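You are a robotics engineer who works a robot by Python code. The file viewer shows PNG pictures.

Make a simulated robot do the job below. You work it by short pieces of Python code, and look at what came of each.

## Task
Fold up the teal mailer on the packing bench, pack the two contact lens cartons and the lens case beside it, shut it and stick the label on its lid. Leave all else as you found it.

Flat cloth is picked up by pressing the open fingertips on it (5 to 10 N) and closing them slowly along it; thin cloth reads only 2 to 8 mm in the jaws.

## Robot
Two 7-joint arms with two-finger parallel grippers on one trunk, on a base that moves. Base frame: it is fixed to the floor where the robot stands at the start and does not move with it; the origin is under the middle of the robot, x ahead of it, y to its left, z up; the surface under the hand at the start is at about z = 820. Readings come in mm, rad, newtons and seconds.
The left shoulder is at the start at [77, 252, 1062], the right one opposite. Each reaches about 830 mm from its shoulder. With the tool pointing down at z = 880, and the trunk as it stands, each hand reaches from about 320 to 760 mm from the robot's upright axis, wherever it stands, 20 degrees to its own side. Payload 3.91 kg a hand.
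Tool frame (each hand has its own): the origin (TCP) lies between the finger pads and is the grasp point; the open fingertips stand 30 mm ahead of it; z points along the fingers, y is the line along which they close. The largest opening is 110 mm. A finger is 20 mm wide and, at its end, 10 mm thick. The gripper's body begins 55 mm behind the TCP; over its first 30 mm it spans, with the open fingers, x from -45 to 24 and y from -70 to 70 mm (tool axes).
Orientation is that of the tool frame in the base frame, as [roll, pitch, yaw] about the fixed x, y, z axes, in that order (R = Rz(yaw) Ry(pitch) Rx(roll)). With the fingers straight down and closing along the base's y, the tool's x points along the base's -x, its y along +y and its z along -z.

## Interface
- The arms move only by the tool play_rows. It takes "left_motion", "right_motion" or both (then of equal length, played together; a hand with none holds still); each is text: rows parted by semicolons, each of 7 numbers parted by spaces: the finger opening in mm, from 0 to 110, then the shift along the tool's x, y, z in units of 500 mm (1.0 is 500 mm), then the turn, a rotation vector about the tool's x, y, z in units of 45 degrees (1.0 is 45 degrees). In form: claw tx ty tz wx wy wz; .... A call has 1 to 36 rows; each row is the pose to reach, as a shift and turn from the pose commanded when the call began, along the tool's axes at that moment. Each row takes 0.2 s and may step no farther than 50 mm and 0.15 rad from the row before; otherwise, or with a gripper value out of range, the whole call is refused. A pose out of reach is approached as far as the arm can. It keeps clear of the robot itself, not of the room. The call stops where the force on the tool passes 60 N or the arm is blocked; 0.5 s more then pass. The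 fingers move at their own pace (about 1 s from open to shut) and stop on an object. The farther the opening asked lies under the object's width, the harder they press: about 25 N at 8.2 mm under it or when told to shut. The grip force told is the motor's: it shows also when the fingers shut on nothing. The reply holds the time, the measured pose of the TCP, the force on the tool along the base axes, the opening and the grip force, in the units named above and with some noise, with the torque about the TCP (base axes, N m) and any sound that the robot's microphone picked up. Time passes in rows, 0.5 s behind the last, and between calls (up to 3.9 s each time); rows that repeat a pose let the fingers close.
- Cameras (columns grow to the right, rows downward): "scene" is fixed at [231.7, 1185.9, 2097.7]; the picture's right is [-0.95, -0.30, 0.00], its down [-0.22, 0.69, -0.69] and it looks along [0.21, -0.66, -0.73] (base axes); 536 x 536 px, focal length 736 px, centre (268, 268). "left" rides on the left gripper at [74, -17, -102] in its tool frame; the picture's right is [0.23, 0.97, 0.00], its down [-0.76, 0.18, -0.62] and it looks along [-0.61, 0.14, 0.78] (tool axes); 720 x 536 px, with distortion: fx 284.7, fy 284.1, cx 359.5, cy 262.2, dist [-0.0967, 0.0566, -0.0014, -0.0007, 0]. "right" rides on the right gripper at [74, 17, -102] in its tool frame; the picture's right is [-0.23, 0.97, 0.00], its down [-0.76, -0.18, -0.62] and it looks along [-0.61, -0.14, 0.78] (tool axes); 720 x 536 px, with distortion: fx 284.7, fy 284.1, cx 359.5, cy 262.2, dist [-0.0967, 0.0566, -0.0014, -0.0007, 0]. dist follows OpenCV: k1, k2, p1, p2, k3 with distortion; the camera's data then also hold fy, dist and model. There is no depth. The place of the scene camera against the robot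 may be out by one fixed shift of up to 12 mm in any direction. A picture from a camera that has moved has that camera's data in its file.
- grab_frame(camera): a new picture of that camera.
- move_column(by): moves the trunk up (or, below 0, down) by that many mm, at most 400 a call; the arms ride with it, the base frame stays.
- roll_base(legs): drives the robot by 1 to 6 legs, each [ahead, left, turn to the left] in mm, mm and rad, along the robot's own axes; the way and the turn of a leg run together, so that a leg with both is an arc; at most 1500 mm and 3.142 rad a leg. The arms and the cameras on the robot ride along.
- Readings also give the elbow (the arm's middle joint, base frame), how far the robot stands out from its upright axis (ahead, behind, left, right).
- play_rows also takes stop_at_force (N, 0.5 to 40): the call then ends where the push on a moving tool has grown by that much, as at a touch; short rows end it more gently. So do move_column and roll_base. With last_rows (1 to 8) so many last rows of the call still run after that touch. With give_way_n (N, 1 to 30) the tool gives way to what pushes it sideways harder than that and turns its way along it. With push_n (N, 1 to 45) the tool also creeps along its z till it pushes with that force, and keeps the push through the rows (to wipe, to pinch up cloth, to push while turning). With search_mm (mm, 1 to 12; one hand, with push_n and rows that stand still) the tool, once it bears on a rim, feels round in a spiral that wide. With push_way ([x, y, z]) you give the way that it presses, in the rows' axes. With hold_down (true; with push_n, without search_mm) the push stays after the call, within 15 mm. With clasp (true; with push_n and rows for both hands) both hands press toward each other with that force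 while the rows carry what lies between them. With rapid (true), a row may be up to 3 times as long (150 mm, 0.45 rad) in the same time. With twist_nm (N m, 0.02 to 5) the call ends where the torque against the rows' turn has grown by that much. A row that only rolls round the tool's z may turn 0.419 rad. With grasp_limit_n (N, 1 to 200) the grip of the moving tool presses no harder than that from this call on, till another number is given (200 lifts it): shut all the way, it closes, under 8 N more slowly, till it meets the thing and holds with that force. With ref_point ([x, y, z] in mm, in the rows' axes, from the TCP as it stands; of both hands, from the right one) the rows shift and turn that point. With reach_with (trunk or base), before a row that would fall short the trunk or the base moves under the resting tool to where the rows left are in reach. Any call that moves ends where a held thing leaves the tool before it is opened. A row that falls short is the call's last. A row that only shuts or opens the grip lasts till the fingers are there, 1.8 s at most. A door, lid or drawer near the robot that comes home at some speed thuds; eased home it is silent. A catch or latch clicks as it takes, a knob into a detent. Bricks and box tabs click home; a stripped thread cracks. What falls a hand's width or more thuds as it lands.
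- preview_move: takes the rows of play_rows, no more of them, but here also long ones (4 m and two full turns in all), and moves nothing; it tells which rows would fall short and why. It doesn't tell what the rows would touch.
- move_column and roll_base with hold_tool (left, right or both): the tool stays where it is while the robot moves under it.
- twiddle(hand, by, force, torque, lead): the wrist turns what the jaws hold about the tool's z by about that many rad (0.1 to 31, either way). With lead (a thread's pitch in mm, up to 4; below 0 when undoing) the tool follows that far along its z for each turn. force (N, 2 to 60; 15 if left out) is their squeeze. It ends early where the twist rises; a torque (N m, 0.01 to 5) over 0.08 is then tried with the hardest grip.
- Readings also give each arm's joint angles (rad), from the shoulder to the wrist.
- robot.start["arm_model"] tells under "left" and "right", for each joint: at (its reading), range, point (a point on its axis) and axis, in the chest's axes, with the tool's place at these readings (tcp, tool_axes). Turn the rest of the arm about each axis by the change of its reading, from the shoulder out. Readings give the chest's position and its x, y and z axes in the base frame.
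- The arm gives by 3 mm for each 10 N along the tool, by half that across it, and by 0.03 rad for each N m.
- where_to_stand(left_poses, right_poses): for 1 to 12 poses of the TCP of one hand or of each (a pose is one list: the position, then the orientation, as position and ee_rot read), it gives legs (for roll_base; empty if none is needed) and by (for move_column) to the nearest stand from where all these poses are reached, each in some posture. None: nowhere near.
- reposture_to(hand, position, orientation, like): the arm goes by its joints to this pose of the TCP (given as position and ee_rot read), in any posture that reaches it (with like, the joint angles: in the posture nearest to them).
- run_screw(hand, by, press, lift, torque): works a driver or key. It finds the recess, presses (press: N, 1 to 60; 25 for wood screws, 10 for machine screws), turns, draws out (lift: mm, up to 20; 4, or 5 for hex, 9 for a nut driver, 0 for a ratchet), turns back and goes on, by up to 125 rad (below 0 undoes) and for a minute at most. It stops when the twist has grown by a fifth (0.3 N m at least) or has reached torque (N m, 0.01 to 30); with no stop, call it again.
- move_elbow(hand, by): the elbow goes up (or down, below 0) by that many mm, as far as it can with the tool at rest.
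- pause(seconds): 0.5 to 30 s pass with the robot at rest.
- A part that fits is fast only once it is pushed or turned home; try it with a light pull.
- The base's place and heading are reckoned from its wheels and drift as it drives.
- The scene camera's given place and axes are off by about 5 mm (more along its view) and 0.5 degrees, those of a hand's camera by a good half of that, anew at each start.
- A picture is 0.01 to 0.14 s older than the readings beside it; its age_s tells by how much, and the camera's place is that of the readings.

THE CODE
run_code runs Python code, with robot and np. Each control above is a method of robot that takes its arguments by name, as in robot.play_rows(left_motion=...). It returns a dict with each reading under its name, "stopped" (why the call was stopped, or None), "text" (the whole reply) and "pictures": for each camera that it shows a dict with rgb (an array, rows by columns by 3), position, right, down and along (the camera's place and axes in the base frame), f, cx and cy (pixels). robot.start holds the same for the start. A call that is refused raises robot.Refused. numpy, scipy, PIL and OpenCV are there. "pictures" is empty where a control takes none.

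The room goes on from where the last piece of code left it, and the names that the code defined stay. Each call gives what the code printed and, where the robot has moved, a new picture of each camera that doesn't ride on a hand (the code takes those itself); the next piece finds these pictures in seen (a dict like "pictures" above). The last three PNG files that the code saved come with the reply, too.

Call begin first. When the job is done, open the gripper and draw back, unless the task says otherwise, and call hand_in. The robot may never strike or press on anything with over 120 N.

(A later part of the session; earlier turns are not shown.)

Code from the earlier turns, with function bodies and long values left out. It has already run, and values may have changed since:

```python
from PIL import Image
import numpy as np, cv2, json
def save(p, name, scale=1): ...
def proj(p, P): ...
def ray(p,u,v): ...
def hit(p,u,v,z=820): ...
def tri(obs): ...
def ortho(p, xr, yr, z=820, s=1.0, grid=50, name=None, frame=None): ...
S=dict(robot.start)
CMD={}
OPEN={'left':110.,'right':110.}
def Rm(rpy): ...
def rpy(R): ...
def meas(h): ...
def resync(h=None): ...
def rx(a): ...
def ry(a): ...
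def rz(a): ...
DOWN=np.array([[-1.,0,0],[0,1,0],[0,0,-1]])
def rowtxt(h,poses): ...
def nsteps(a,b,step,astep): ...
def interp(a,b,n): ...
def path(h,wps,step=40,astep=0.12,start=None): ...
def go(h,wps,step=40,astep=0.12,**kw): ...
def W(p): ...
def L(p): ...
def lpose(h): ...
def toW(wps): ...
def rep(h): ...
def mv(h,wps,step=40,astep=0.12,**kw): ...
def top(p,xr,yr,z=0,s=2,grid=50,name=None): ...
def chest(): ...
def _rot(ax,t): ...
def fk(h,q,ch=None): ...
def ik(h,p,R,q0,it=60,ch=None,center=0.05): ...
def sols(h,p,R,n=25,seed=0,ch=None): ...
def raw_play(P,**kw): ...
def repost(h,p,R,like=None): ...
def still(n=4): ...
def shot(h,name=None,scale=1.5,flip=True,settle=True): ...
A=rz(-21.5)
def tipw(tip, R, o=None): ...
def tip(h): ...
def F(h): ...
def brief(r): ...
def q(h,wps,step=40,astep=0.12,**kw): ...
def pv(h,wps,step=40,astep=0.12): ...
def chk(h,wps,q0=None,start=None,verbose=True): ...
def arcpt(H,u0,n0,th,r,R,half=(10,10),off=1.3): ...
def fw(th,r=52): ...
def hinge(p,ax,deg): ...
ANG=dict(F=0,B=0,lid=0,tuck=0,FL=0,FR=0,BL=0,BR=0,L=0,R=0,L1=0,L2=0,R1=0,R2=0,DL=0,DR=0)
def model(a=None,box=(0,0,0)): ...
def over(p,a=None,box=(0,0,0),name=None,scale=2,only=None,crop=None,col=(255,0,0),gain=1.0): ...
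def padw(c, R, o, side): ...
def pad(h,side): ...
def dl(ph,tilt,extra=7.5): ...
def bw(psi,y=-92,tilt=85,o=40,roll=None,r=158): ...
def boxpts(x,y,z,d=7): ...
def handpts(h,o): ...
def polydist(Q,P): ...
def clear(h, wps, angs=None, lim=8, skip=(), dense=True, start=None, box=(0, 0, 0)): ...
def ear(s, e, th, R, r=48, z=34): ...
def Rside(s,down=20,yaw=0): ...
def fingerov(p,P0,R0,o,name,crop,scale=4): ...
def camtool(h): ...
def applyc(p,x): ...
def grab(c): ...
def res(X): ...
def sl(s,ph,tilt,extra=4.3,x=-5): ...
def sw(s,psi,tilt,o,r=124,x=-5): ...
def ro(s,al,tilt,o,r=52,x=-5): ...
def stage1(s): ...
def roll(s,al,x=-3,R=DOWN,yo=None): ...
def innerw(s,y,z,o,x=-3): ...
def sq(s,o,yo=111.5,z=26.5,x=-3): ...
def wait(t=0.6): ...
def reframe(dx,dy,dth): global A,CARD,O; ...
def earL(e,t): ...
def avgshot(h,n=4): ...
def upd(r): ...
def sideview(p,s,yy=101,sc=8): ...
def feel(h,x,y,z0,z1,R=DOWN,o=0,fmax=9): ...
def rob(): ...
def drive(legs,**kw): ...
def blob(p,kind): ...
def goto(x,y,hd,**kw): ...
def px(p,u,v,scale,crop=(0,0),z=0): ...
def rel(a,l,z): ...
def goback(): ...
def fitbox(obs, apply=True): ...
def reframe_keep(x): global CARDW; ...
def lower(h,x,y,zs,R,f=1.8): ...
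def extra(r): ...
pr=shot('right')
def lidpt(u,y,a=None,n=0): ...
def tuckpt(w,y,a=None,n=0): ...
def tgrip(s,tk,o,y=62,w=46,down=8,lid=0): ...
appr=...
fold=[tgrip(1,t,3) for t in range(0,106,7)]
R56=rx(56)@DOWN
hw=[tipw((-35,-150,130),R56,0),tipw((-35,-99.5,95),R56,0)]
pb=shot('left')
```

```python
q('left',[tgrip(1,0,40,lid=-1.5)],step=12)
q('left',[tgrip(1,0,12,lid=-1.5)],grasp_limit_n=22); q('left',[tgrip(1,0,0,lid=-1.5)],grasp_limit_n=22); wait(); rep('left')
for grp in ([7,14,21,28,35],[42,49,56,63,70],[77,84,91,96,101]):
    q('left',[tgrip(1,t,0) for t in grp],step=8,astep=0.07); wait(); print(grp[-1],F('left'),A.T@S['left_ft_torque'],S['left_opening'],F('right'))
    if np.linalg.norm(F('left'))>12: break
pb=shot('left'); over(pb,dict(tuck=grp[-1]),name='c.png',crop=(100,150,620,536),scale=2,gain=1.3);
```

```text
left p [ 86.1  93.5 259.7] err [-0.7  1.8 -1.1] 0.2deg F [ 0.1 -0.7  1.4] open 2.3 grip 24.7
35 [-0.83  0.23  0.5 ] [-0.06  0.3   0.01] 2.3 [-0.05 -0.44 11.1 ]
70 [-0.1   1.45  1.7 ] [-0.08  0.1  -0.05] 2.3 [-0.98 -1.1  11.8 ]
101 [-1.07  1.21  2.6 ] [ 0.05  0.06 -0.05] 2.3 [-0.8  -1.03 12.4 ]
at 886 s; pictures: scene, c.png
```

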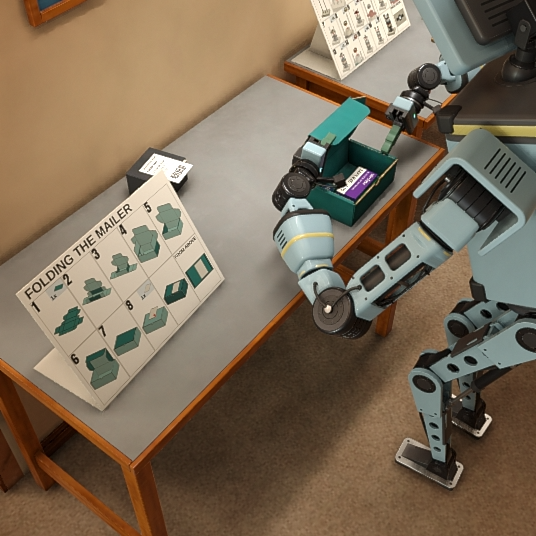

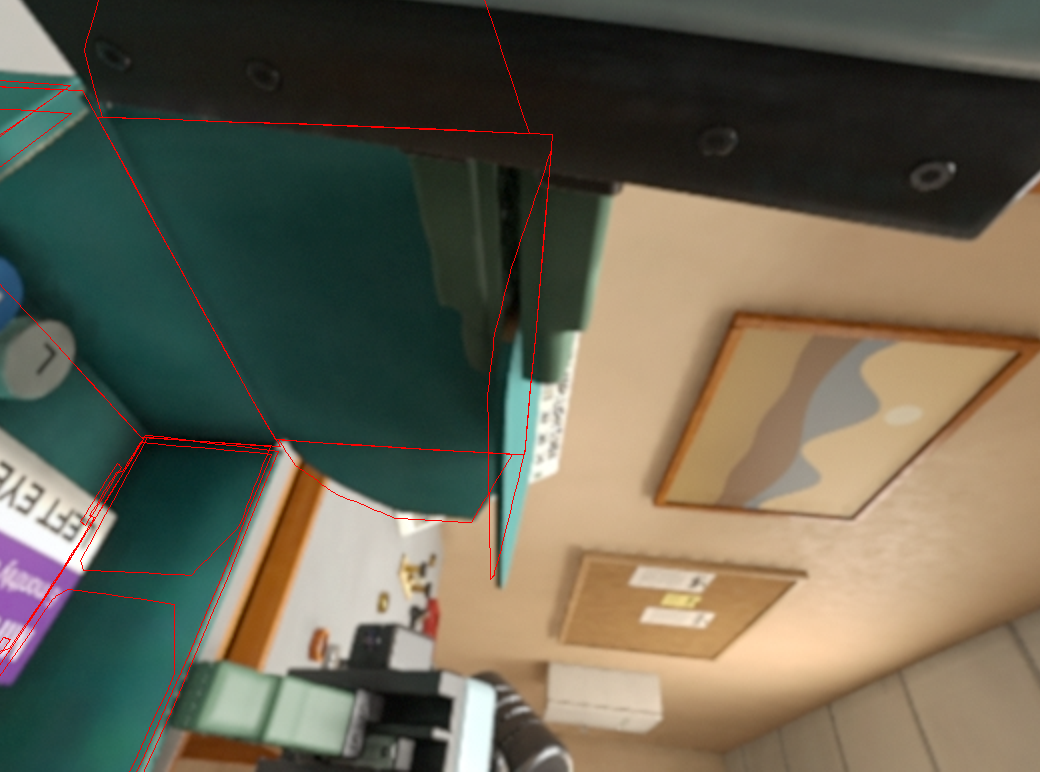

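```python
q('left',[tgrip(1,t,0) for t in (95,88,82,78)],step=8,astep=0.07); wait(); print(F('left'),A.T@S['left_ft_torque'])
ANG.update(tuck=78)
q('right',[tipw((-35,-103,100),R56,0)],step=6)
def dust(s,ph,R,v=48,u=80):
    t=np.radians(ph); b=np.radians(ANG['B']+ANG['lid']); ni=np.array([-np.sin(b),0,np.cos(b)]); e=np.array([0,s,0.])
    d=np.cos(t)*e+np.sin(t)*ni; n=-np.sin(t)*e+np.cos(t)*ni
    sup=(abs(n@R[:,0])+abs(n@R[:,1]))*10
    return tipw(lidpt(u,s*97.5)+v*d-(sup+1.3)*n,R,0)
R75=rx(75)@DOWN
appr=[tipw((-20,-200,140),R75,0),tipw((100,-205,158),R75,0),dust(-1,-12,R75)]
phs=list(range(-10,101,10))+[105]
clear('right',appr); clear('right',[dust(-1,t,R75) for t in phs],[dict(DR=max(t,12)) for t in phs],skip=['DR'])
chk('right',appr+[dust(-1,t,R75) for t in phs])
if pv('right',appr+[dust(-1,t,R75) for t in phs]):
    mv('right',appr,step=20)
    q('right',[dust(-1,t,R75) for t in phs],step=9); wait(1.5); print(tip('right'),F('right'),F('left'))
    pr=shot('right'); over(pr,dict(DR=105),name='a.png',crop=(100,150,620,536),scale=1.6,gain=1.4)
    q('right',[dust(-1,t,R75) for t in (95,85,75,65,55)],step=9); wait(1)
    pr=shot('right'); over(pr,dict(DR=78),name='b.png',crop=(100,150,620,536),scale=1.6,gain=1.4)
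    pb=shot('left'); over(pb,dict(DR=78),name='c.png',crop=(180,300,420,480),scale=4,gain=1.5);
```

```text
[1.11 1.04 0.6 ] [ 0.   -0.03 -0.02]
clear: {}
clear: {}
rows 25 maxerr 0.0 margin,joint,row (np.float64(0.43), 5, 3) q [ 0.8   0.61 -0.36  1.84  1.87 -1.25  0.54] elbow [-238.56 -422.26  120.01]
preview: every row is in reach
t=894 ok
  right p [  97.5 -171.2  165.7] err [-0.1 -0.1 -0.1] 0.4deg F [0.5 0.3 0.2] open 0.0 grip 18.2
[ 29.39 -91.36 161.28] [ 1.38 -2.05 -0.7 ] [-0.69  2.2   1.3 ]
at 904 s; pictures: scene, a.png, b.png, c.png
```

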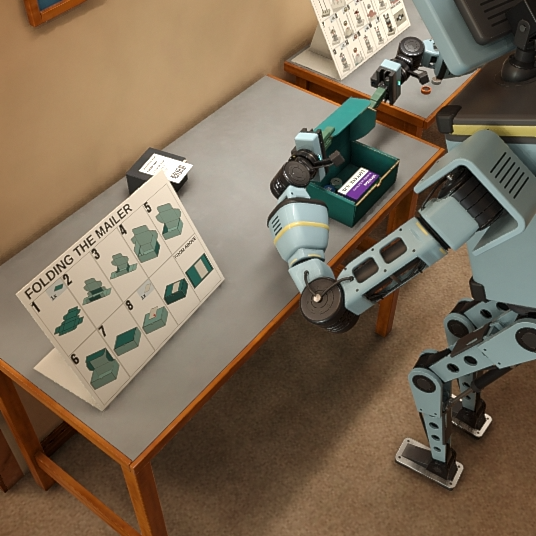

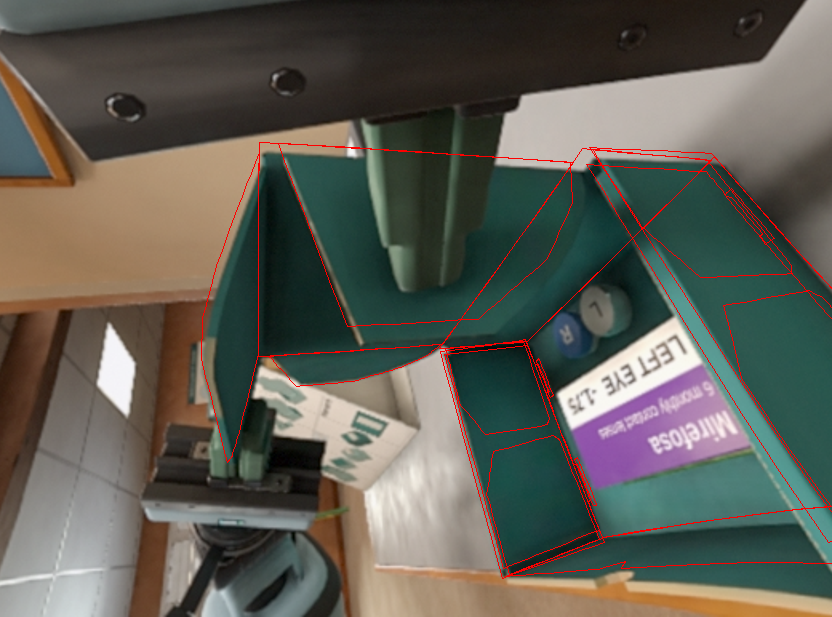

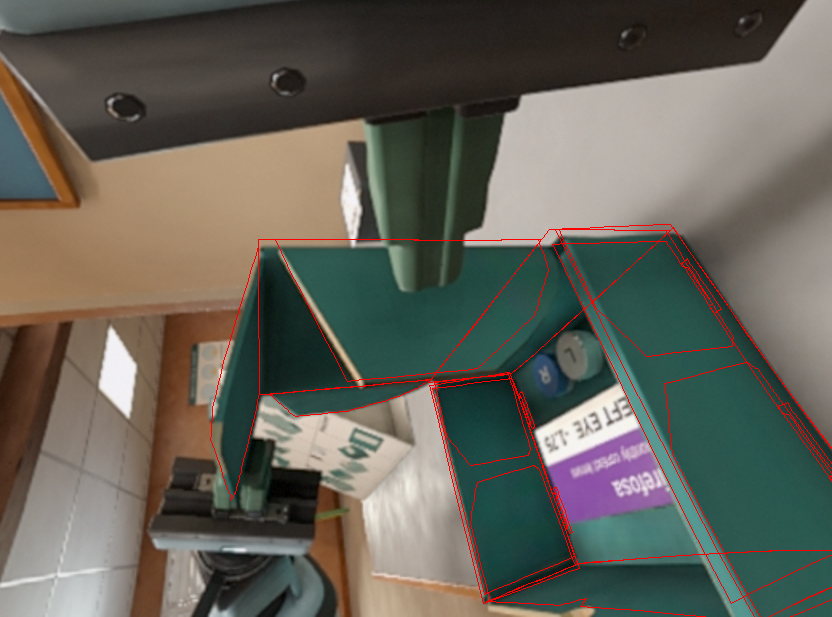

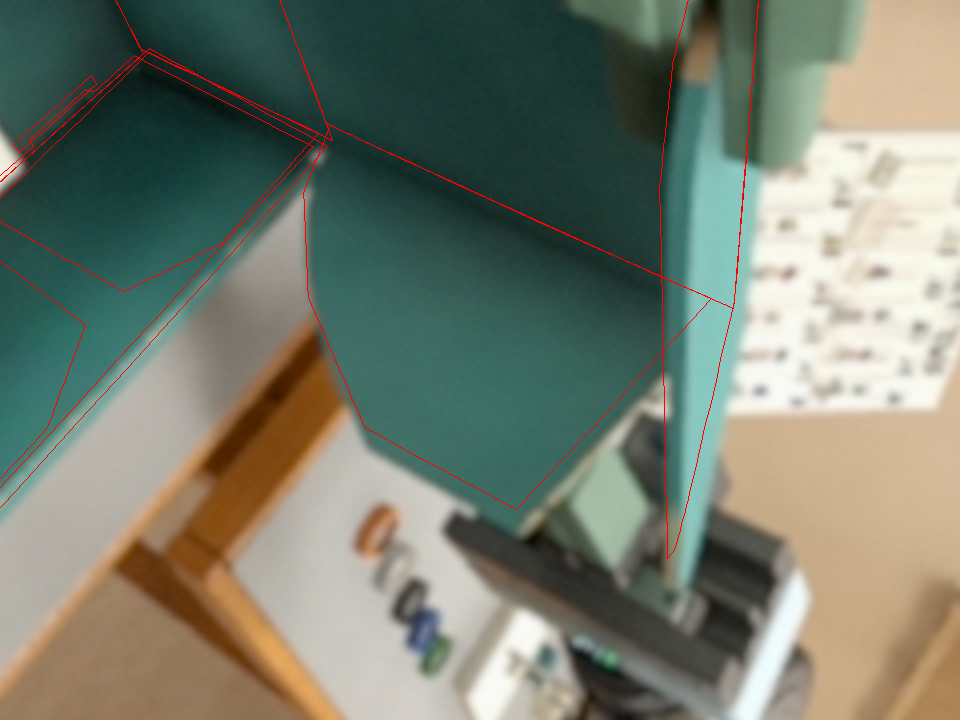

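```python
ANG.update(DR=80)
def tg(s,o,y,dn=0):
    w=tgrip(s,78,o,y=y,w=48,down=10); return (w[0]+np.array([-2.5,0,dn]),w[1],o)
appr=[tipw((25,-170,170),R75,16),tg(-1,22,150,1),tg(-1,22,115,1)]
clear('right',appr+[tg(-1,18,62,1)],skip=['tuck']); chk('right',appr+[tg(-1,18,62)])
if pv('right',appr+[tg(-1,18,62)]):
    mv('right',appr,step=15)
    pr=shot('right'); over(pr,name='a.png',crop=(200,200,520,436),scale=3,gain=1.4)
```

```text
clear: {}
rows 9 maxerr 0.0 margin,joint,row (np.float64(0.49), 5, 0) q [ 0.75  0.62 -0.38  2.    1.9  -0.91  0.9 ] elbow [-250.65 -426.45  116.13]
preview: every row is in reach
t=906 ok
  right p [  26.7 -145.3  226.9] err [ 1.1 -0.7  1.1] 0.2deg F [-0.3 -0.3 -0.2] open 22.1 grip 0.0
at 907 s; pictures: scene, a.png
```

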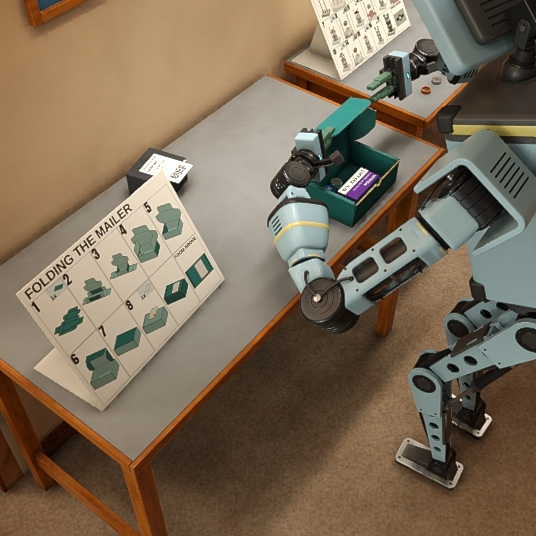

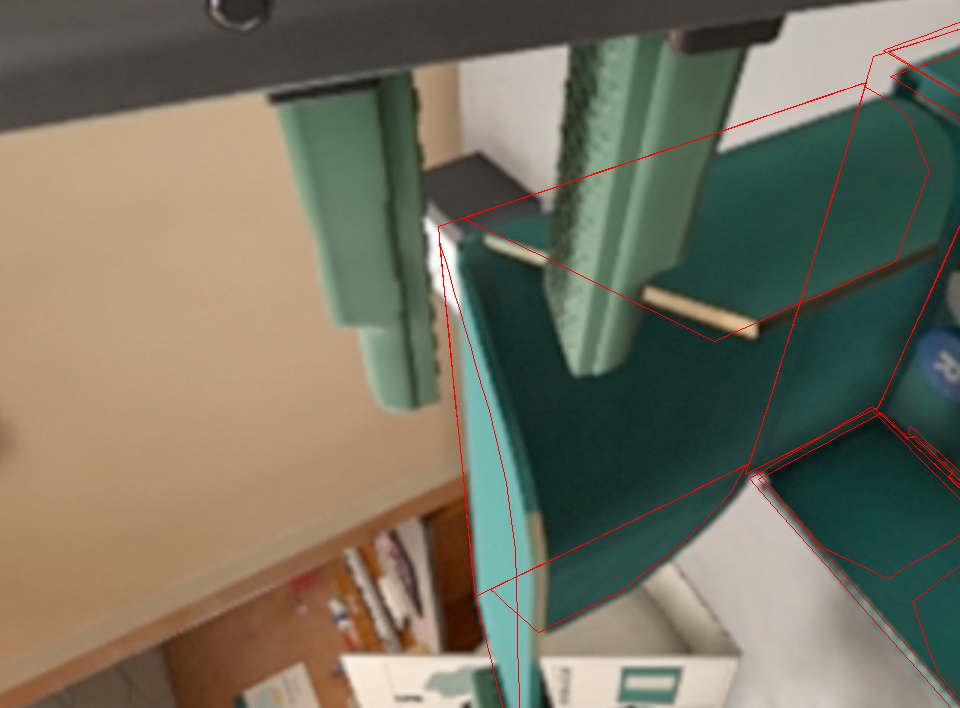

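```python
q('right',[tg(-1,20,115,-2),tg(-1,20,62,-2)],step=10)
q('right',[tg(-1,8,62,-2.5)],grasp_limit_n=22); q('right',[tg(-1,0,62,-2.5)],grasp_limit_n=22); wait(); rep('right')
q('left',[tgrip(1,78,18)]); wait(); q('left',[tgrip(1,78,18,y=130)],step=12); print(F('right'))
L75=rx(-75)@DOWN
appr=[tipw((20,205,215),L75,0),tipw((102,205,165),L75,0),dust(1,-14,L75)]
clear('left',appr); clear('left',[dust(1,t,L75) for t in phs],[dict(DL=max(t,0)) for t in phs],skip=['DL'])
chk('left',appr+[dust(1,t,L75) for t in phs])
if pv('left',appr+[dust(1,t,L75) for t in phs]):
    mv('left',appr,step=20)
    q('left',[dust(1,t,L75) for t in phs[:-1]+[103]],step=9); wait(1.5); print(tip('left'),F('left'),F('right'))
    q('left',[dust(1,t,L75) for t in (95,85,75,65,55)],step=9); wait(1)
    pb=shot('left'); over(pb,dict(DL=78),name='b.png',crop=(100,150,620,536),scale=1.6,gain=1.4)
```

```text
right p [ 26.9 -92.3 223.5] err [ 1.3 -0.7  1.2] 0.4deg F [ 1.1 -2.6  3.4] open 2.5 grip 25.5
[-1.41 -1.68  3.3 ]
clear: {}
clear: {}
rows 23 maxerr 0.0 margin,joint,row (np.float64(0.55), 6, 6) q [ 0.82  0.57 -0.4   1.84  1.83 -1.22  0.56] elbow [-232.79  432.22  116.82]
preview: every row is in reach
t=916 ok
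  left p [ 97.9 171.1 166.7] err [-1.2  0.7  1. ] 0.3deg F [-0.1 -0.1 -0.9] open 0.0 grip 19.1
[ 28.    94.33 160.55] [1.41 2.85 0.3 ] [-1.53 -1.94  4.1 ]
at 926 s; pictures: scene, b.png
```

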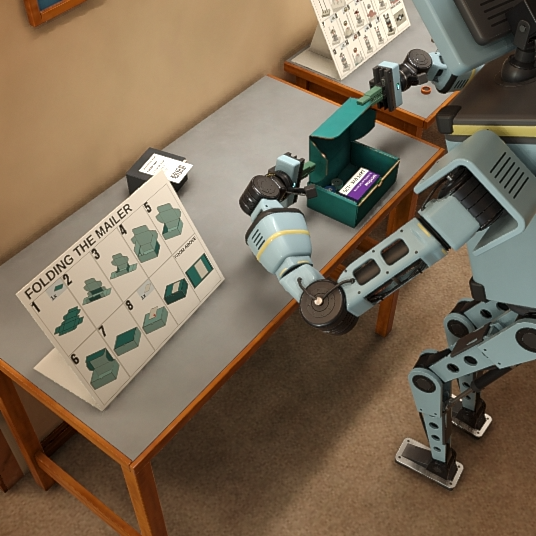

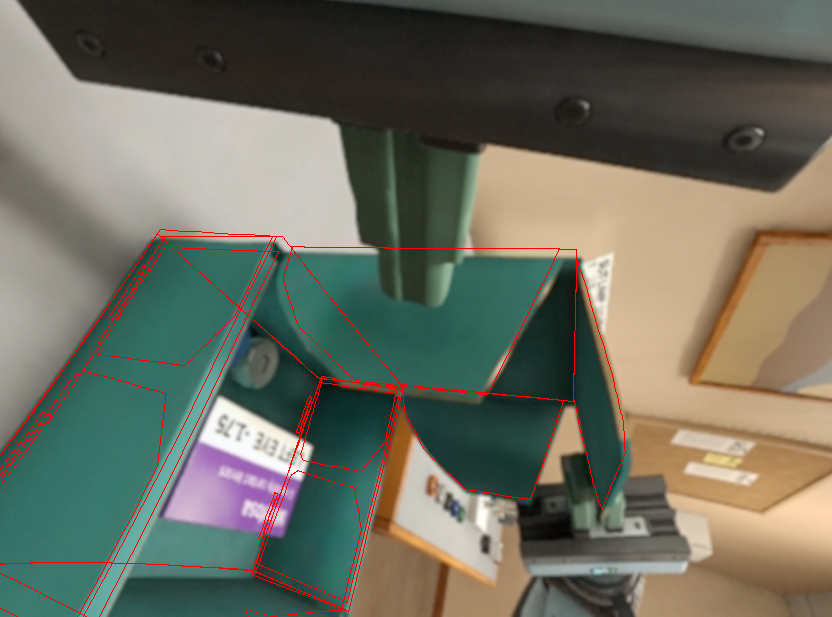

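```python
ANG.update(DL=78)
mv('left',[tipw((20,230,180),L75,0)],step=20)
q('right',[tg(-1,20,62,-1)]); wait(); q('right',[tg(-1,20,140,0)],step=12)
pr=shot('right'); over(pr,name='a.png',crop=(200,200,520,436),scale=2.4,gain=1.4)
Rv=ry(-8)@DOWN
wp=[tipw((-20,-200,215),rx(50)@DOWN,110),tipw((-90,-110,190),Rv,110),tipw((-75,-17,150),Rv,110)]
r_=clear('right',wp); chk('right',wp)
if pv('right',wp) and not r_:
    mv('right',wp,step=25); pr2=shot('right'); over(pr2,name='b.png',crop=(0,200,720,536),scale=2,gain=1.4)
```

```text
t=927 ok
  left p [ 18.6 260.1 187.5] err [-1.4  1.1 -0.3] 0.2deg F [ 0.  -0.1  1.5] open 0.0 grip 18.4
clear: {}
rows 15 maxerr 0.0 margin,joint,row (np.float64(0.12), 4, 9) q [ 2.07  0.33 -1.67  2.17  1.5  -1.5   1.85] elbow [ -54.32 -319.67  400.55]
preview: every row is in reach
t=936 ok
  right p [-79.5 -17.7 178.4] err [-0.3 -0.7 -1.3] 0.2deg F [0.3 0.7 0.4] open 109.8 grip 0.1
at 936 s; pictures: scene, a.png, b.png
```

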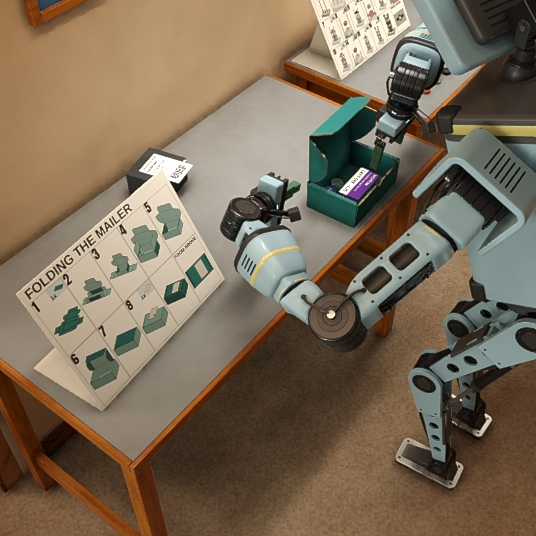

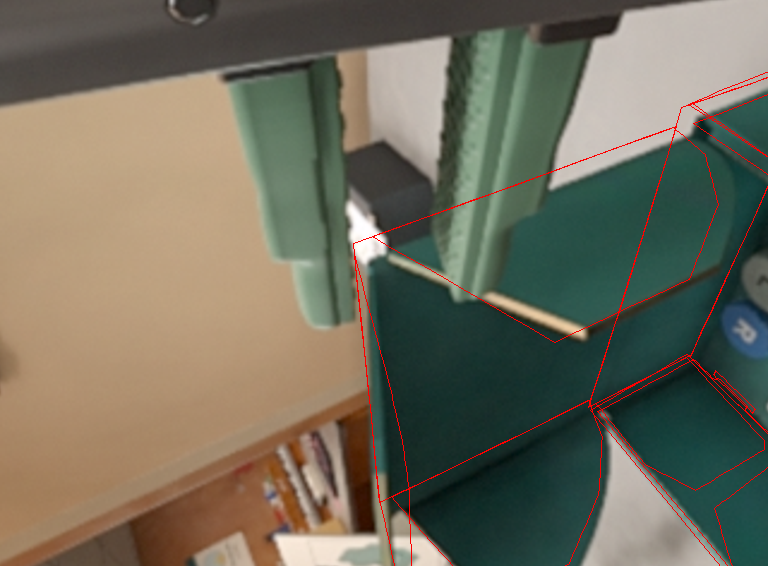

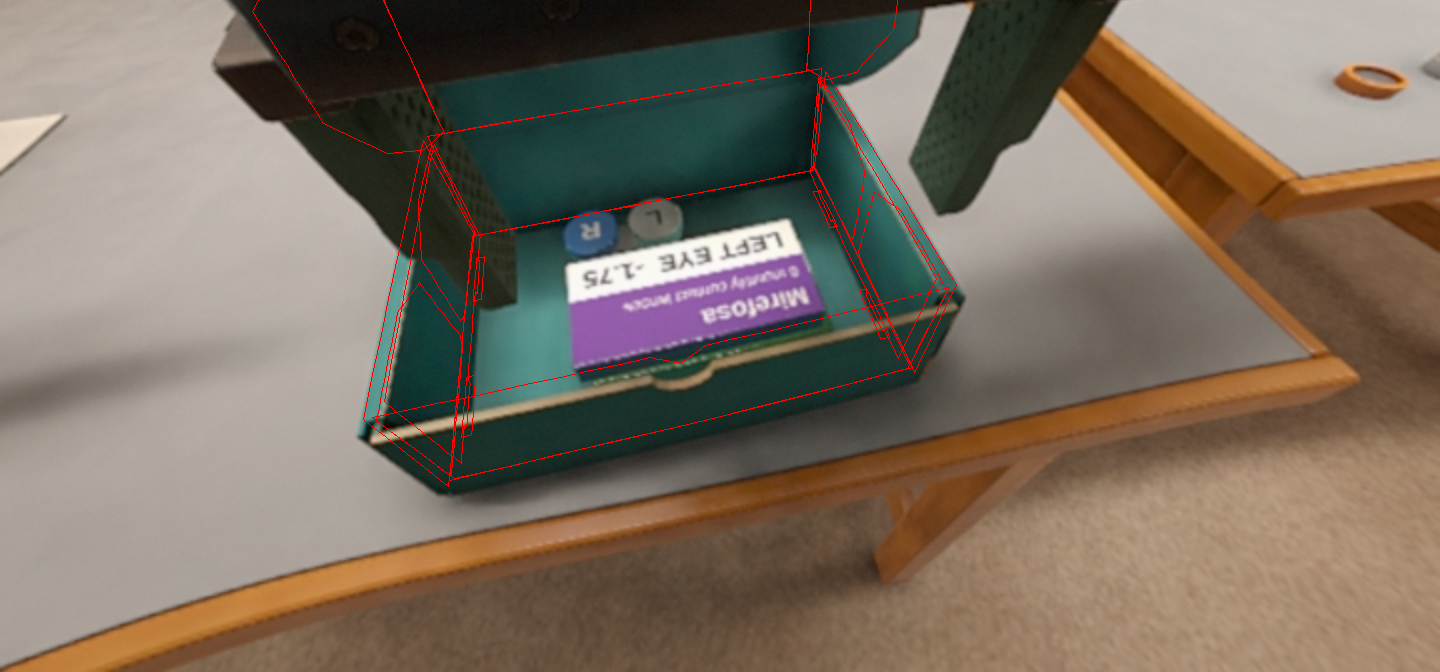

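```python
fitbox([(pr2,372,438,2,(0,200),(-70.5,106,76)),(pr2,957,304,2,(0,200),(-70.5,-106,76)),(pr2,811,176,2,(0,200),(67,-101,2.5)),(pr2,441,493,2,(0,200),(-70,108,0))])
Rt=rx(20)@ry(-5)@DOWN; Lt=rx(-20)@ry(-5)@DOWN
wr=[tipw((-80,-150,200),Rv,110),tipw((0,-190,270),Rt,110),tipw((40,-85,275),Rt,110)]
r_=clear('right',wr); chk('right',wr)
if pv('right',wr) and not r_:
    mv('right',wr,step=25); pr3=shot('right'); print(L(pr3['position']))
    top(pr3,(-10,110),(-160,-40),z=190,s=5,grid=10,name='a.png')
    mv('right',[tipw((0,-230,260),Rt,110)])
wl=[tipw((0,200,270),Lt,110),tipw((40,85,275),Lt,110)]
r_=clear('left',wl); chk('left',wl)
if pv('left',wl) and not r_:
    mv('left',wl,step=25); pl3=shot('left'); top(pl3,(-10,110),(40,160),z=190,s=5,grid=10,name='b.png');print(L(pl3['position']))
```

```text
fit [-5.88  0.15 -0.52] res [ 2.08  2.15  0.43  0.39  0.19 -1.91 -3.29 -2.15]
clear: {}
rows 13 maxerr 0.0 margin,joint,row (np.float64(0.09), 4, 4) q [ 2.08  0.7  -1.38  1.92  1.79 -1.44  1.28] elbow [ -97.2  -435.32  406.54]
preview: every row is in reach
t=940 ok
  right p [ 37.6 -94.6 302.7] err [ 0.2  0.6 -0.4] 0.2deg F [-0.   0.3 -0.6] open 109.8 grip 0.1
[ -44.35 -109.46  397.85]
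t=941 ok
  right p [  -0.7 -241.4  286.6] err [ 1.9 -1.1 -1.5] 0.1deg F [-0.7 -0.1 -0.6] open 109.8 grip 0.1
clear: {}
rows 12 maxerr 0.0 margin,joint,row (np.float64(0.35), 6, 6) q [ 2.02  0.62 -1.3   1.89  1.74 -1.49  1.3 ] elbow [-92.24 433.4  392.81]
preview: every row is in reach
t=945 ok
  left p [ 38.8  95.9 301.6] err [ 1.4  0.7 -1.5] 0.2deg F [0.1 0.4 0.6] open 109.7 grip 0.0
[-39.63 113.21 398.39]
at 945 s; pictures: scene, a.png, b.png
```

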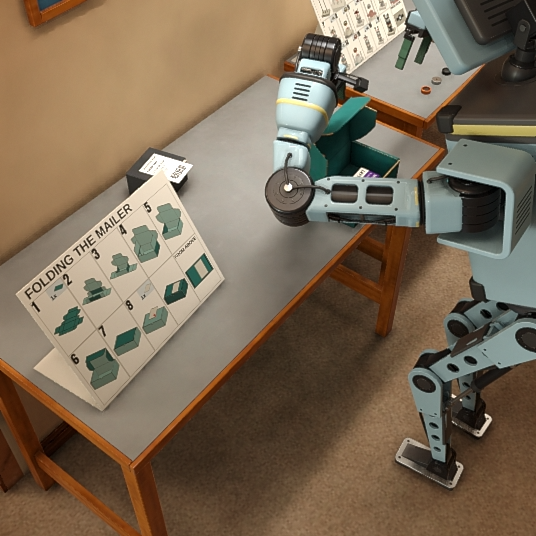

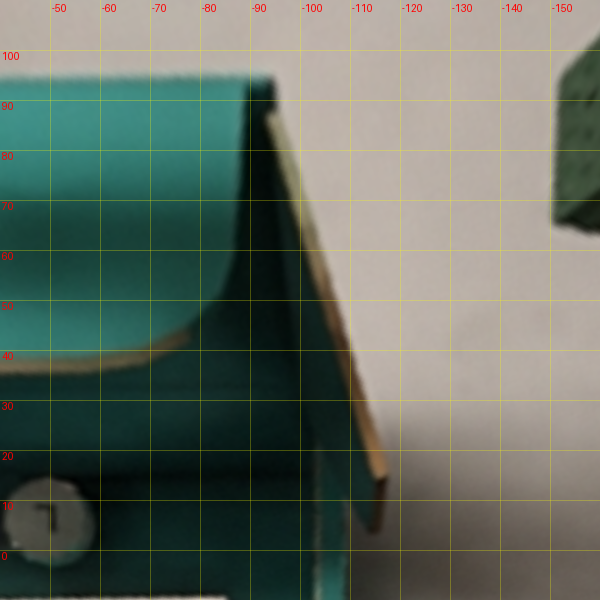

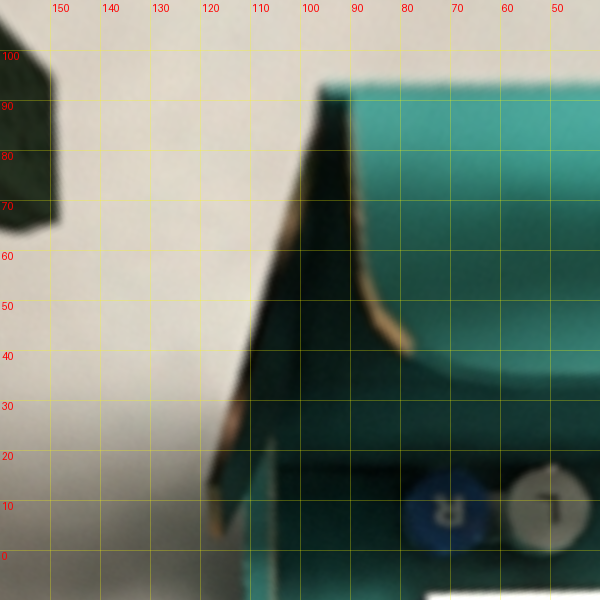

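```python
reframe(0,1.3,0); ANG.update(DL=71,DR=71,tuck=68,lid=0)
def lidR(lid): return ry(-(ANG['B']+lid-90))
def rpose(lid,tau,y=-80,o=36,w=40,t=26):
    R=lidR(lid)@rx(90-t)@DOWN
    return padw(tuckpt(w,y,dict(lid=lid,tuck=tau),n=1.3),R,o,1)
def lpose_(lid,y=96,u=93,v=38):
    R=lidR(lid)@rx(-75)@DOWN
    return tipw(lidpt(u,y+2.6,dict(lid=lid),n=-v),R,0)
def both(wl,wr,step=8,astep=0.06,**kw):
    cl=(CMD['left'][0],CMD['left'][1],OPEN['left']); cr=(CMD['right'][0],CMD['right'][1],OPEN['right']); PL=[];PR=[]
    for a,b in zip(toW(wl),toW(wr)):
        a=(a[0],a[1],cl[2] if a[2] is None else a[2]); b=(b[0],b[1],cr[2] if b[2] is None else b[2])
        n=max(nsteps(cl,a,step,astep),nsteps(cr,b,step,astep)); PL+=interp(cl,a,n); PR+=interp(cr,b,n); cl,cr=a,b
    r=raw_play({'left':PL,'right':PR},**kw); 
    if r['stopped']: print(brief(r))
    extra(r); return r
seq=[(0,62),(0,68),(2,76),(5,83),(10,88),(16,88),(22,88),(28,88),(34,88),(40,88),(46,88),(52,88)]
ops=[52,48,43,39]+[36]*8; ts=[17.9,19.5,21.8,24.2]+[26]*8
WR=[rpose(l,t,o=o,t=tt) for (l,t),o,tt in zip(seq,ops,ts)]; WL=[lpose_(l) for l,t in seq]
an=[dict(lid=l,tuck=max(t,68),DL=94,DR=94) for l,t in seq]
clear('right',WR,an,skip=['DR','tuck']); clear('left',WL,an,skip=['DL'])
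for w,(l,t) in list(zip(WR,seq))[::3]:
    lo=w[0]+30*w[1][:,2]-w[2]/2*w[1][:,1]; d=lo-lidpt(0,0,dict(lid=l)); b=np.radians(ANG['B']+l); print('lower pad y %.1f u %.0f v %.0f z %.0f'%(lo[1],d@[np.cos(b),0,np.sin(b)],d@[-np.sin(b),0,np.cos(b)],lo[2]))
ar=[tipw((30,-190,225),rx(72)@DOWN,52),rpose(0,62,y=-108,o=52,t=17.9)]
al=[tipw((20,215,265),rx(-45)@DOWN,0),tipw((35,190,185),L75,0),lpose_(0,y=122)]
clear('right',ar); clear('left',al); chk('right',ar+WR); chk('left',al+WL); pv('right',ar+WR); pv('left',al+WL)
```

```text
clear: {}
clear: {}
lower pad y -96.0 u 102 v 35 z 183
lower pad y -96.0 u 103 v 40 z 180
lower pad y -95.8 u 102 v 40 z 163
lower pad y -95.8 u 102 v 40 z 137
clear: {}
clear: {'finger-DL': (7.5, 2)}
rows 22 maxerr 0.0 margin,joint,row (np.float64(0.19), 4, 21) q [ 0.47  0.97 -0.53  2.32  1.49 -0.53  0.02] elbow [-323.35 -513.02  166.91]
rows 24 maxerr 0.0 margin,joint,row (np.float64(0.39), 6, 0) q [ 0.41  0.58 -0.26  2.06  1.75 -1.   -0.39] elbow [-341.03  433.49   82.1 ]
preview: every row is in reach
preview: every row is in reach
at 945 s; pictures: scene
```

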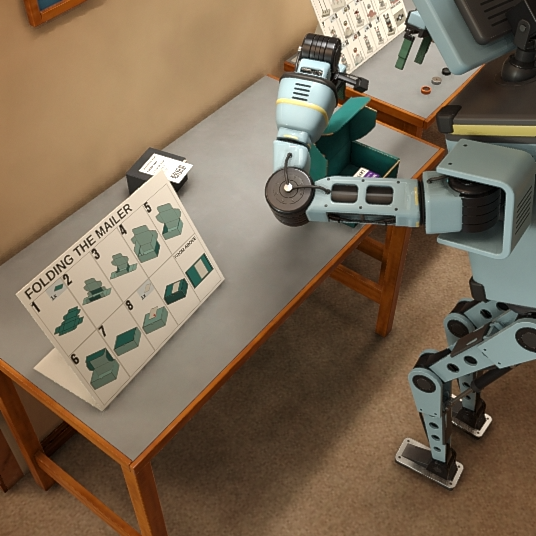

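```python
print(seq)
print(len(WL),len(WR))
for a in ar: print('ar',a[0].round(1) if hasattr(a[0],'round') else a[0],a[2])
for a in al: print('al',a[0].round(1) if hasattr(a[0],'round') else a[0],a[2])
print(ANG)
print(tip('left'),tip('right'))
```

```text
[(0, 62), (0, 68), (2, 76), (5, 83), (10, 88), (16, 88), (22, 88), (28, 88), (34, 88), (40, 88), (46, 88), (52, 88)]
12 12
ar [  30.  -218.5  234.3] 52
ar [  45.1 -144.5  217.2] 52
al [ 20.  236.2 286.2] 0
al [ 35.  219.  192.8] 0
al [ 39.9 153.6 181.8] 0
{'F': 88.5, 'B': 87, 'lid': 0, 'tuck': 68, 'FL': 90, 'FR': 90, 'BL': 90, 'BR': 90, 'L': 90, 'R': 90, 'L1': 90, 'L2': 90, 'R1': 90, 'R2': 90, 'DL': 71, 'DR': 71}
[ 41.49  84.29 273.53] [   1.11 -233.4   260.79]
at 945 s; pictures: none, as the robot has not moved
```

```python
ps=shot('scene'); Image.fromarray(ps['rgb']).resize((1072,1072),Image.LANCZOS).save('s.png')
pl=shot('left'); over(pl,name='l.png',scale=1.5)
pr=shot('right'); over(pr,name='r.png',scale=1.5)
for w in WL: print(w[0].round(1),(w[0]+30*w[1][:,2]).round(1),w[2])
for w in WR: print(w[0].round(1),(w[0]+30*w[1][:,2]).round(1),w[2])
```

```text
[ 39.9 127.6 181.8] [ 39.5  98.6 174.1] 0
[ 39.9 127.6 181.8] [ 39.5  98.6 174.1] 0
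[ 36.3 127.6 180.6] [ 36.2  98.6 172.8] 0
[ 31.1 127.6 178.6] [ 31.4  98.6 170.8] 0
[ 22.6 127.6 174.6] [ 23.5  98.6 166.9] 0
[ 12.9 127.6 168.8] [ 14.6  98.6 161.3] 0
[  3.8 127.6 162.1] [  6.4  98.6 154.8] 0
[ -4.4 127.6 154.5] [ -1.2  98.6 147.4] 0
[-11.9 127.6 146. ] [ -7.9  98.6 139.3] 0
[-18.4 127.6 136.8] [-13.7  98.6 130.6] 0
[-23.9 127.6 127. ] [-18.6  98.6 121.3] 0
[-28.4 127.6 116.6] [-22.5  98.6 111.5] 0
[  45.1 -116.5  217.2] [ 44.6 -88.  208. ] 52
[  43.1 -116.3  216.5] [ 42.6 -88.  206.5] 48
[  36.4 -115.8  214. ] [ 36.2 -88.  202.8] 43
[  28.4 -115.4  210.4] [ 28.9 -88.  198.1] 39
[  16.9 -114.9  205. ] [ 18.5 -87.9 192. ] 36
[   4.1 -114.9  198.5] [  7.  -87.9 185.7] 36
[  -8.  -114.9  190.7] [ -3.8 -87.9 178.3] 36
[ -19.3 -114.9  181.6] [-13.7 -87.9 169.7] 36
[ -29.5 -114.9  171.5] [-22.7 -87.9 160.2] 36
[ -38.5 -114.9  160.3] [-30.6 -87.9 149.8] 36
[ -46.4 -114.9  148.3] [-37.4 -87.9 138.6] 36
[ -53.  -114.9  135.4] [-43.1 -87.9 126.8] 36
at 947 s; pictures: scene, s.png, l.png, r.png
```

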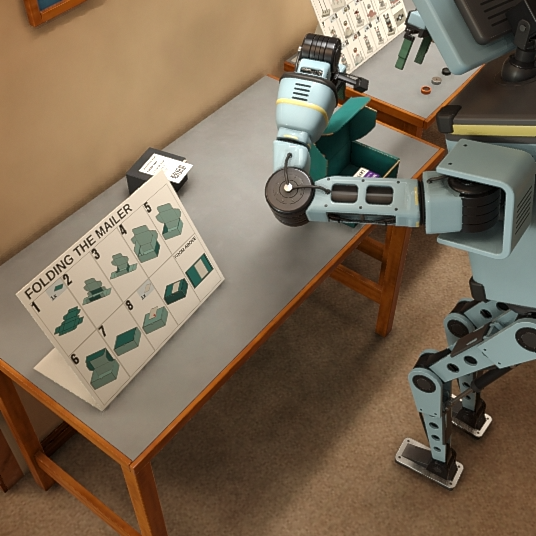

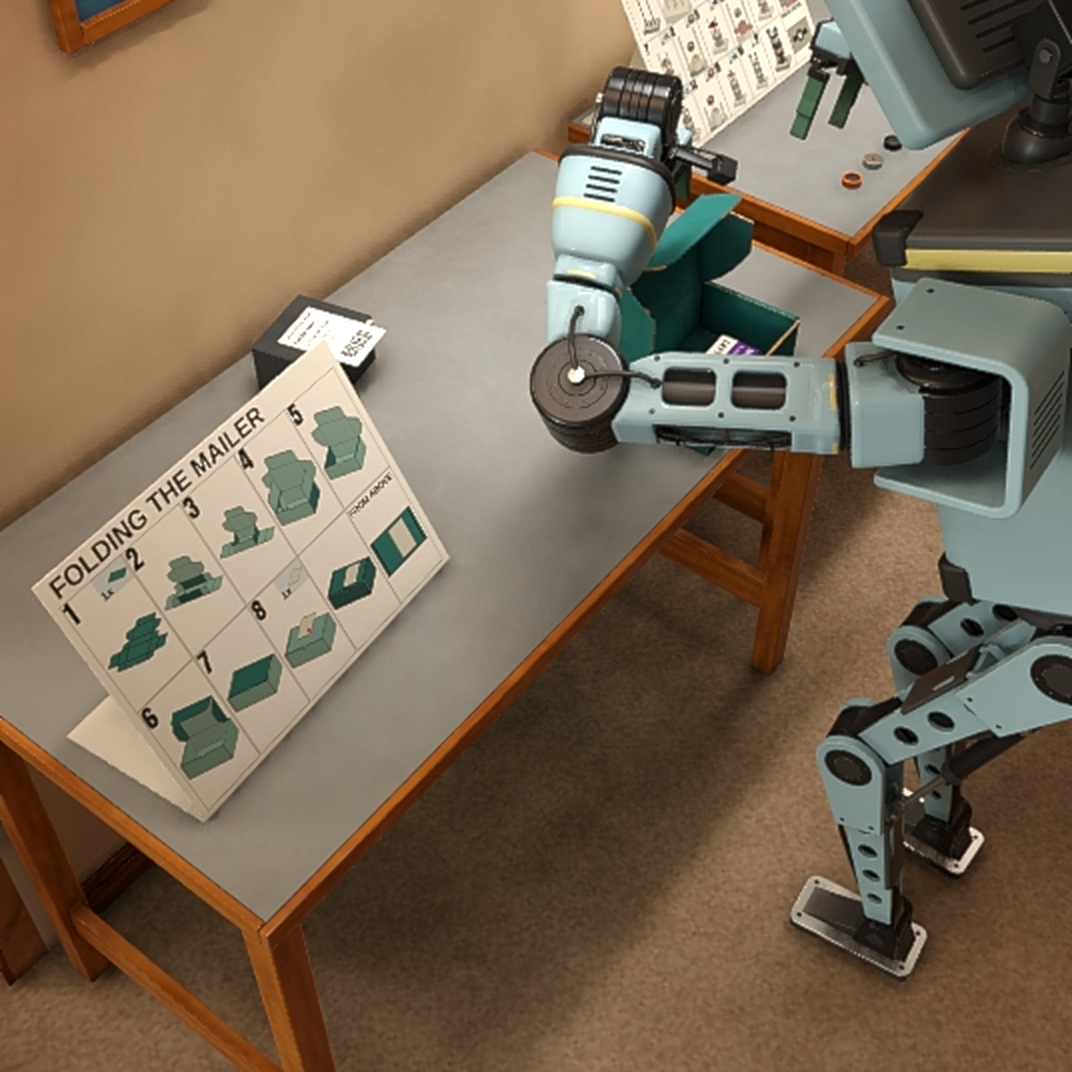

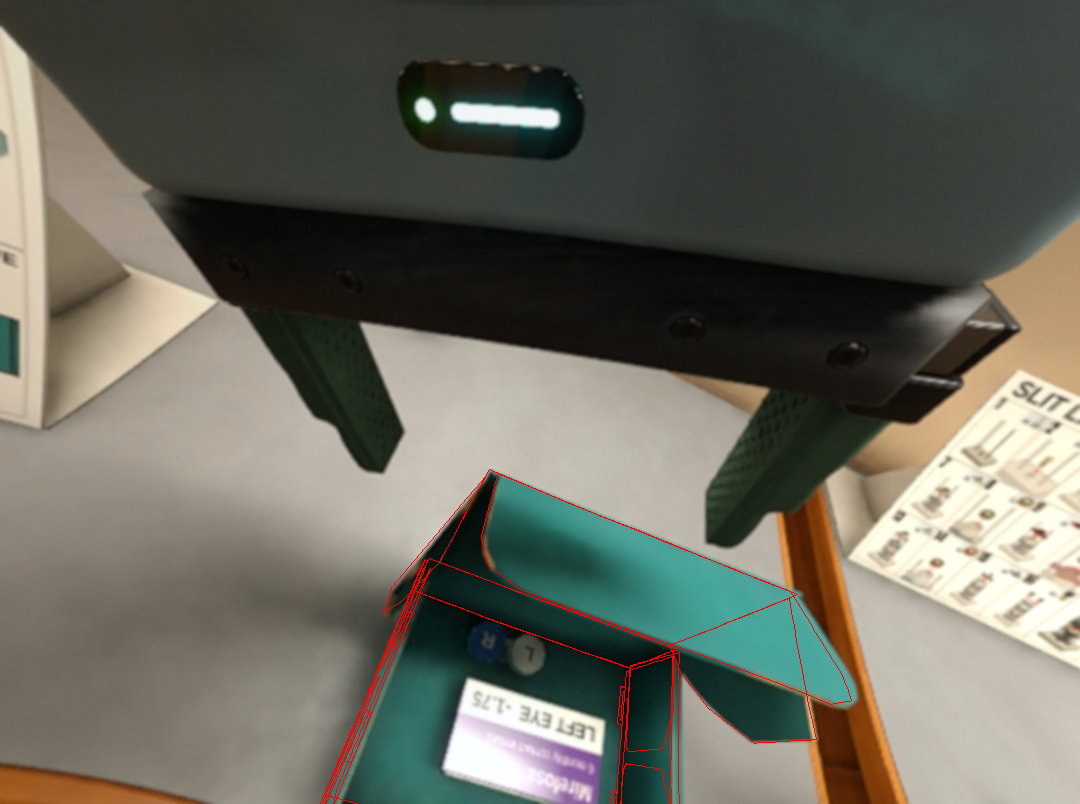

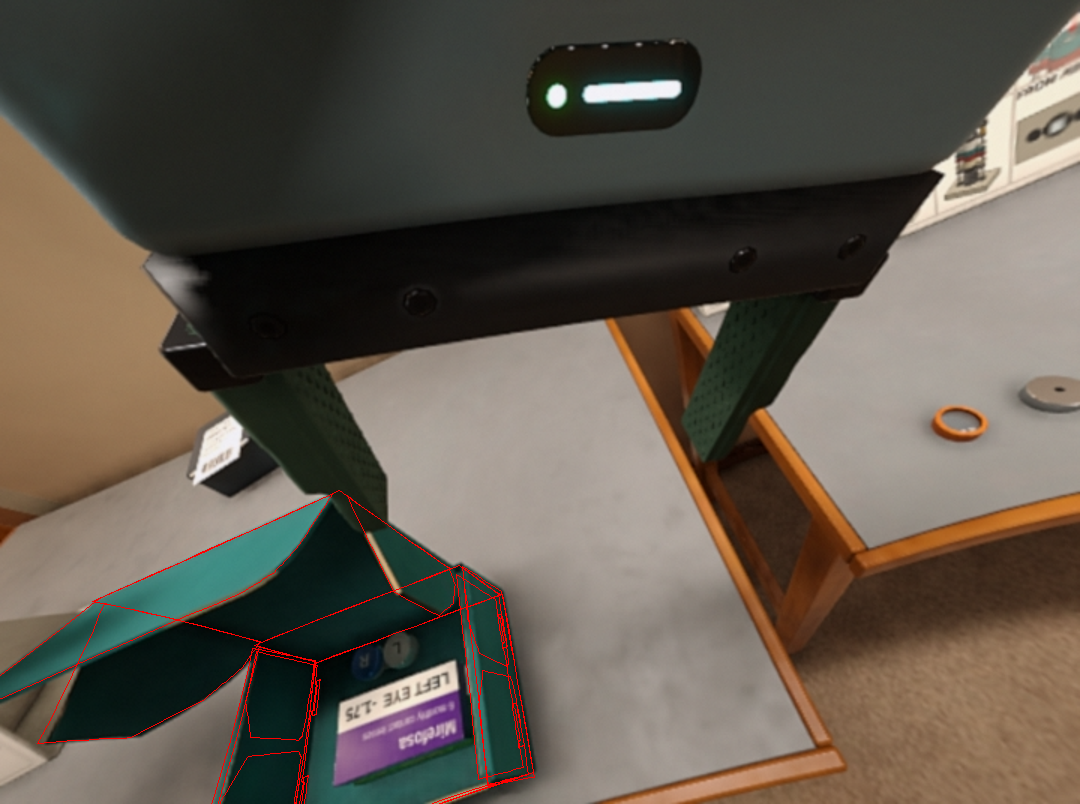

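```python
clear('right',ar); clear('left',al)
r=mv('right',ar,step=25); r=mv('left',al,step=25)
pl=shot('left'); over(pl,name='l.png',scale=1.5)
pr=shot('right'); over(pr,name='r.png',scale=1.5)
```

```text
clear: {}
clear: {'finger-DL': (7.5, 2)}
t=950 ok
  right p [  45.8 -143.3  217.4] err [0.8 1.3 0.2] 0.2deg F [-0.1 -0.5  0. ] open 52.3 grip 0.1
t=953 ok
  left p [ 39.6 155.8 182.7] err [-0.4  2.3  0.9] 0.2deg F [0.7 0.1 0.6] open 0.0 grip 14.0
at 954 s; pictures: scene, l.png, r.png
```

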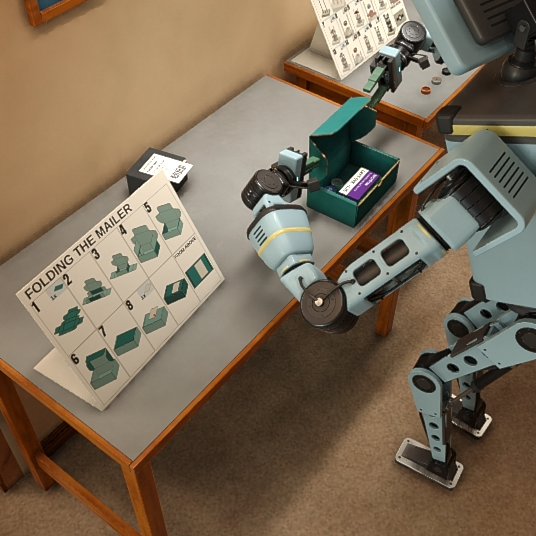

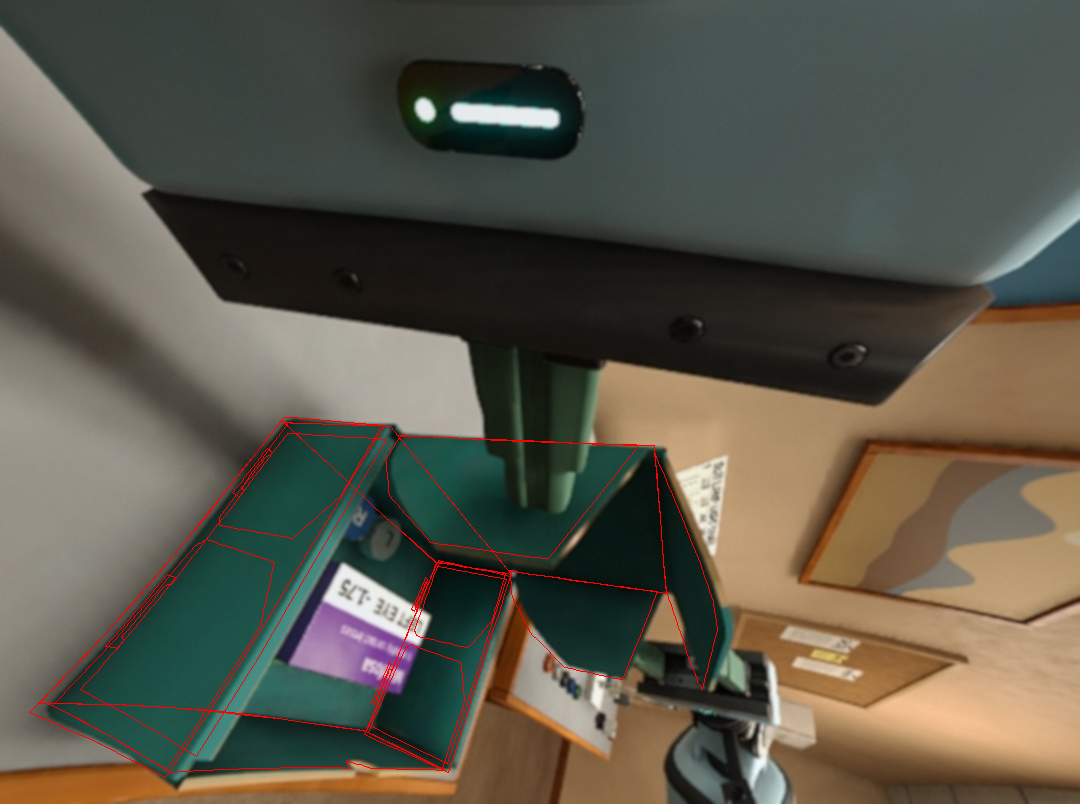

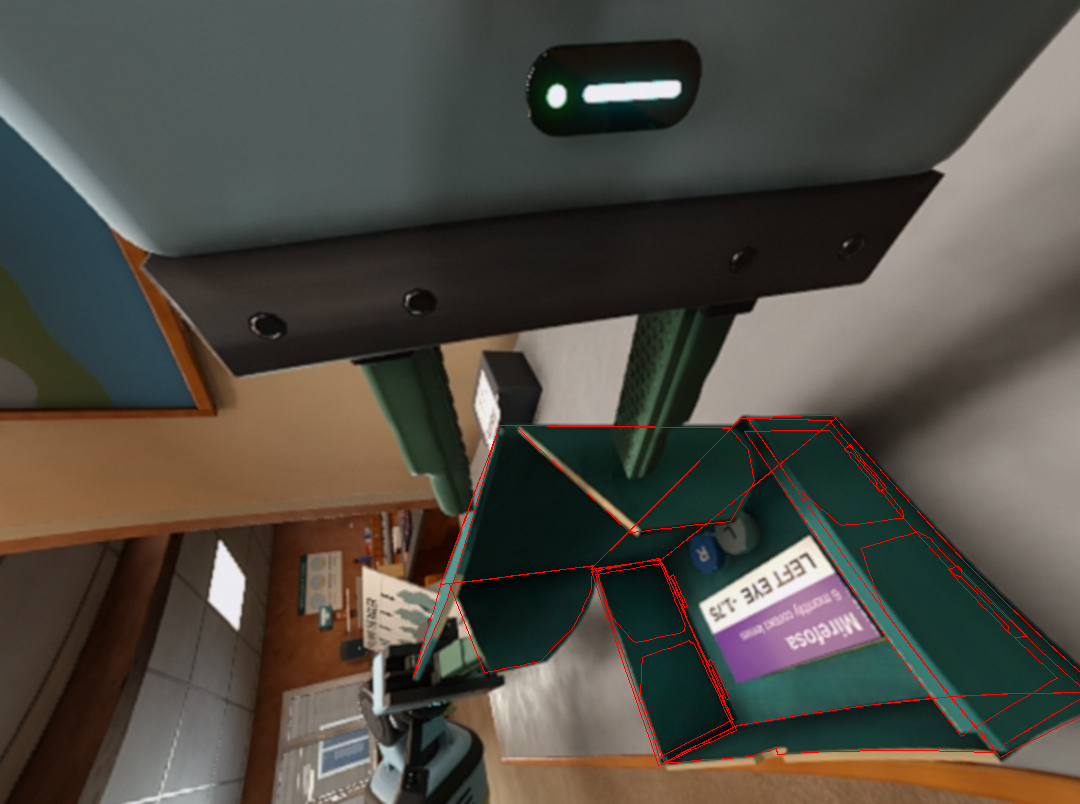

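```python
r=both(WL[:1],WR[:1],step=5); rep('left'); rep('right')
aa=dict(DL=94,DR=94)
pl=shot('left'); over(pl,aa,name='l.png',scale=1.5)
pr=shot('right'); over(pr,aa,name='r.png',scale=1.5)
rep('left'); rep('right')
```

```text
left p [ 39.  130.4 182.2] err [-0.9  2.9  0.4] 0.1deg F [-0.   2.3 -0.3] open 0.0 grip 14.7
  right p [  45.3 -116.   216.7] err [ 0.2  0.5 -0.5] 0.2deg F [-0.1 -2.6  0.3] open 52.5 grip 0.0
  left p [ 39.1 130.5 181.9] err [-0.8  2.9  0.1] 0.1deg F [-0.7  2.7 -0.7] open 0.0 grip 14.5
  right p [  45.4 -116.1  216.4] err [ 0.4  0.4 -0.8] 0.2deg F [-0.4 -3.2  0.3] open 52.5 grip 0.1
at 957 s; pictures: scene, l.png, r.png
```

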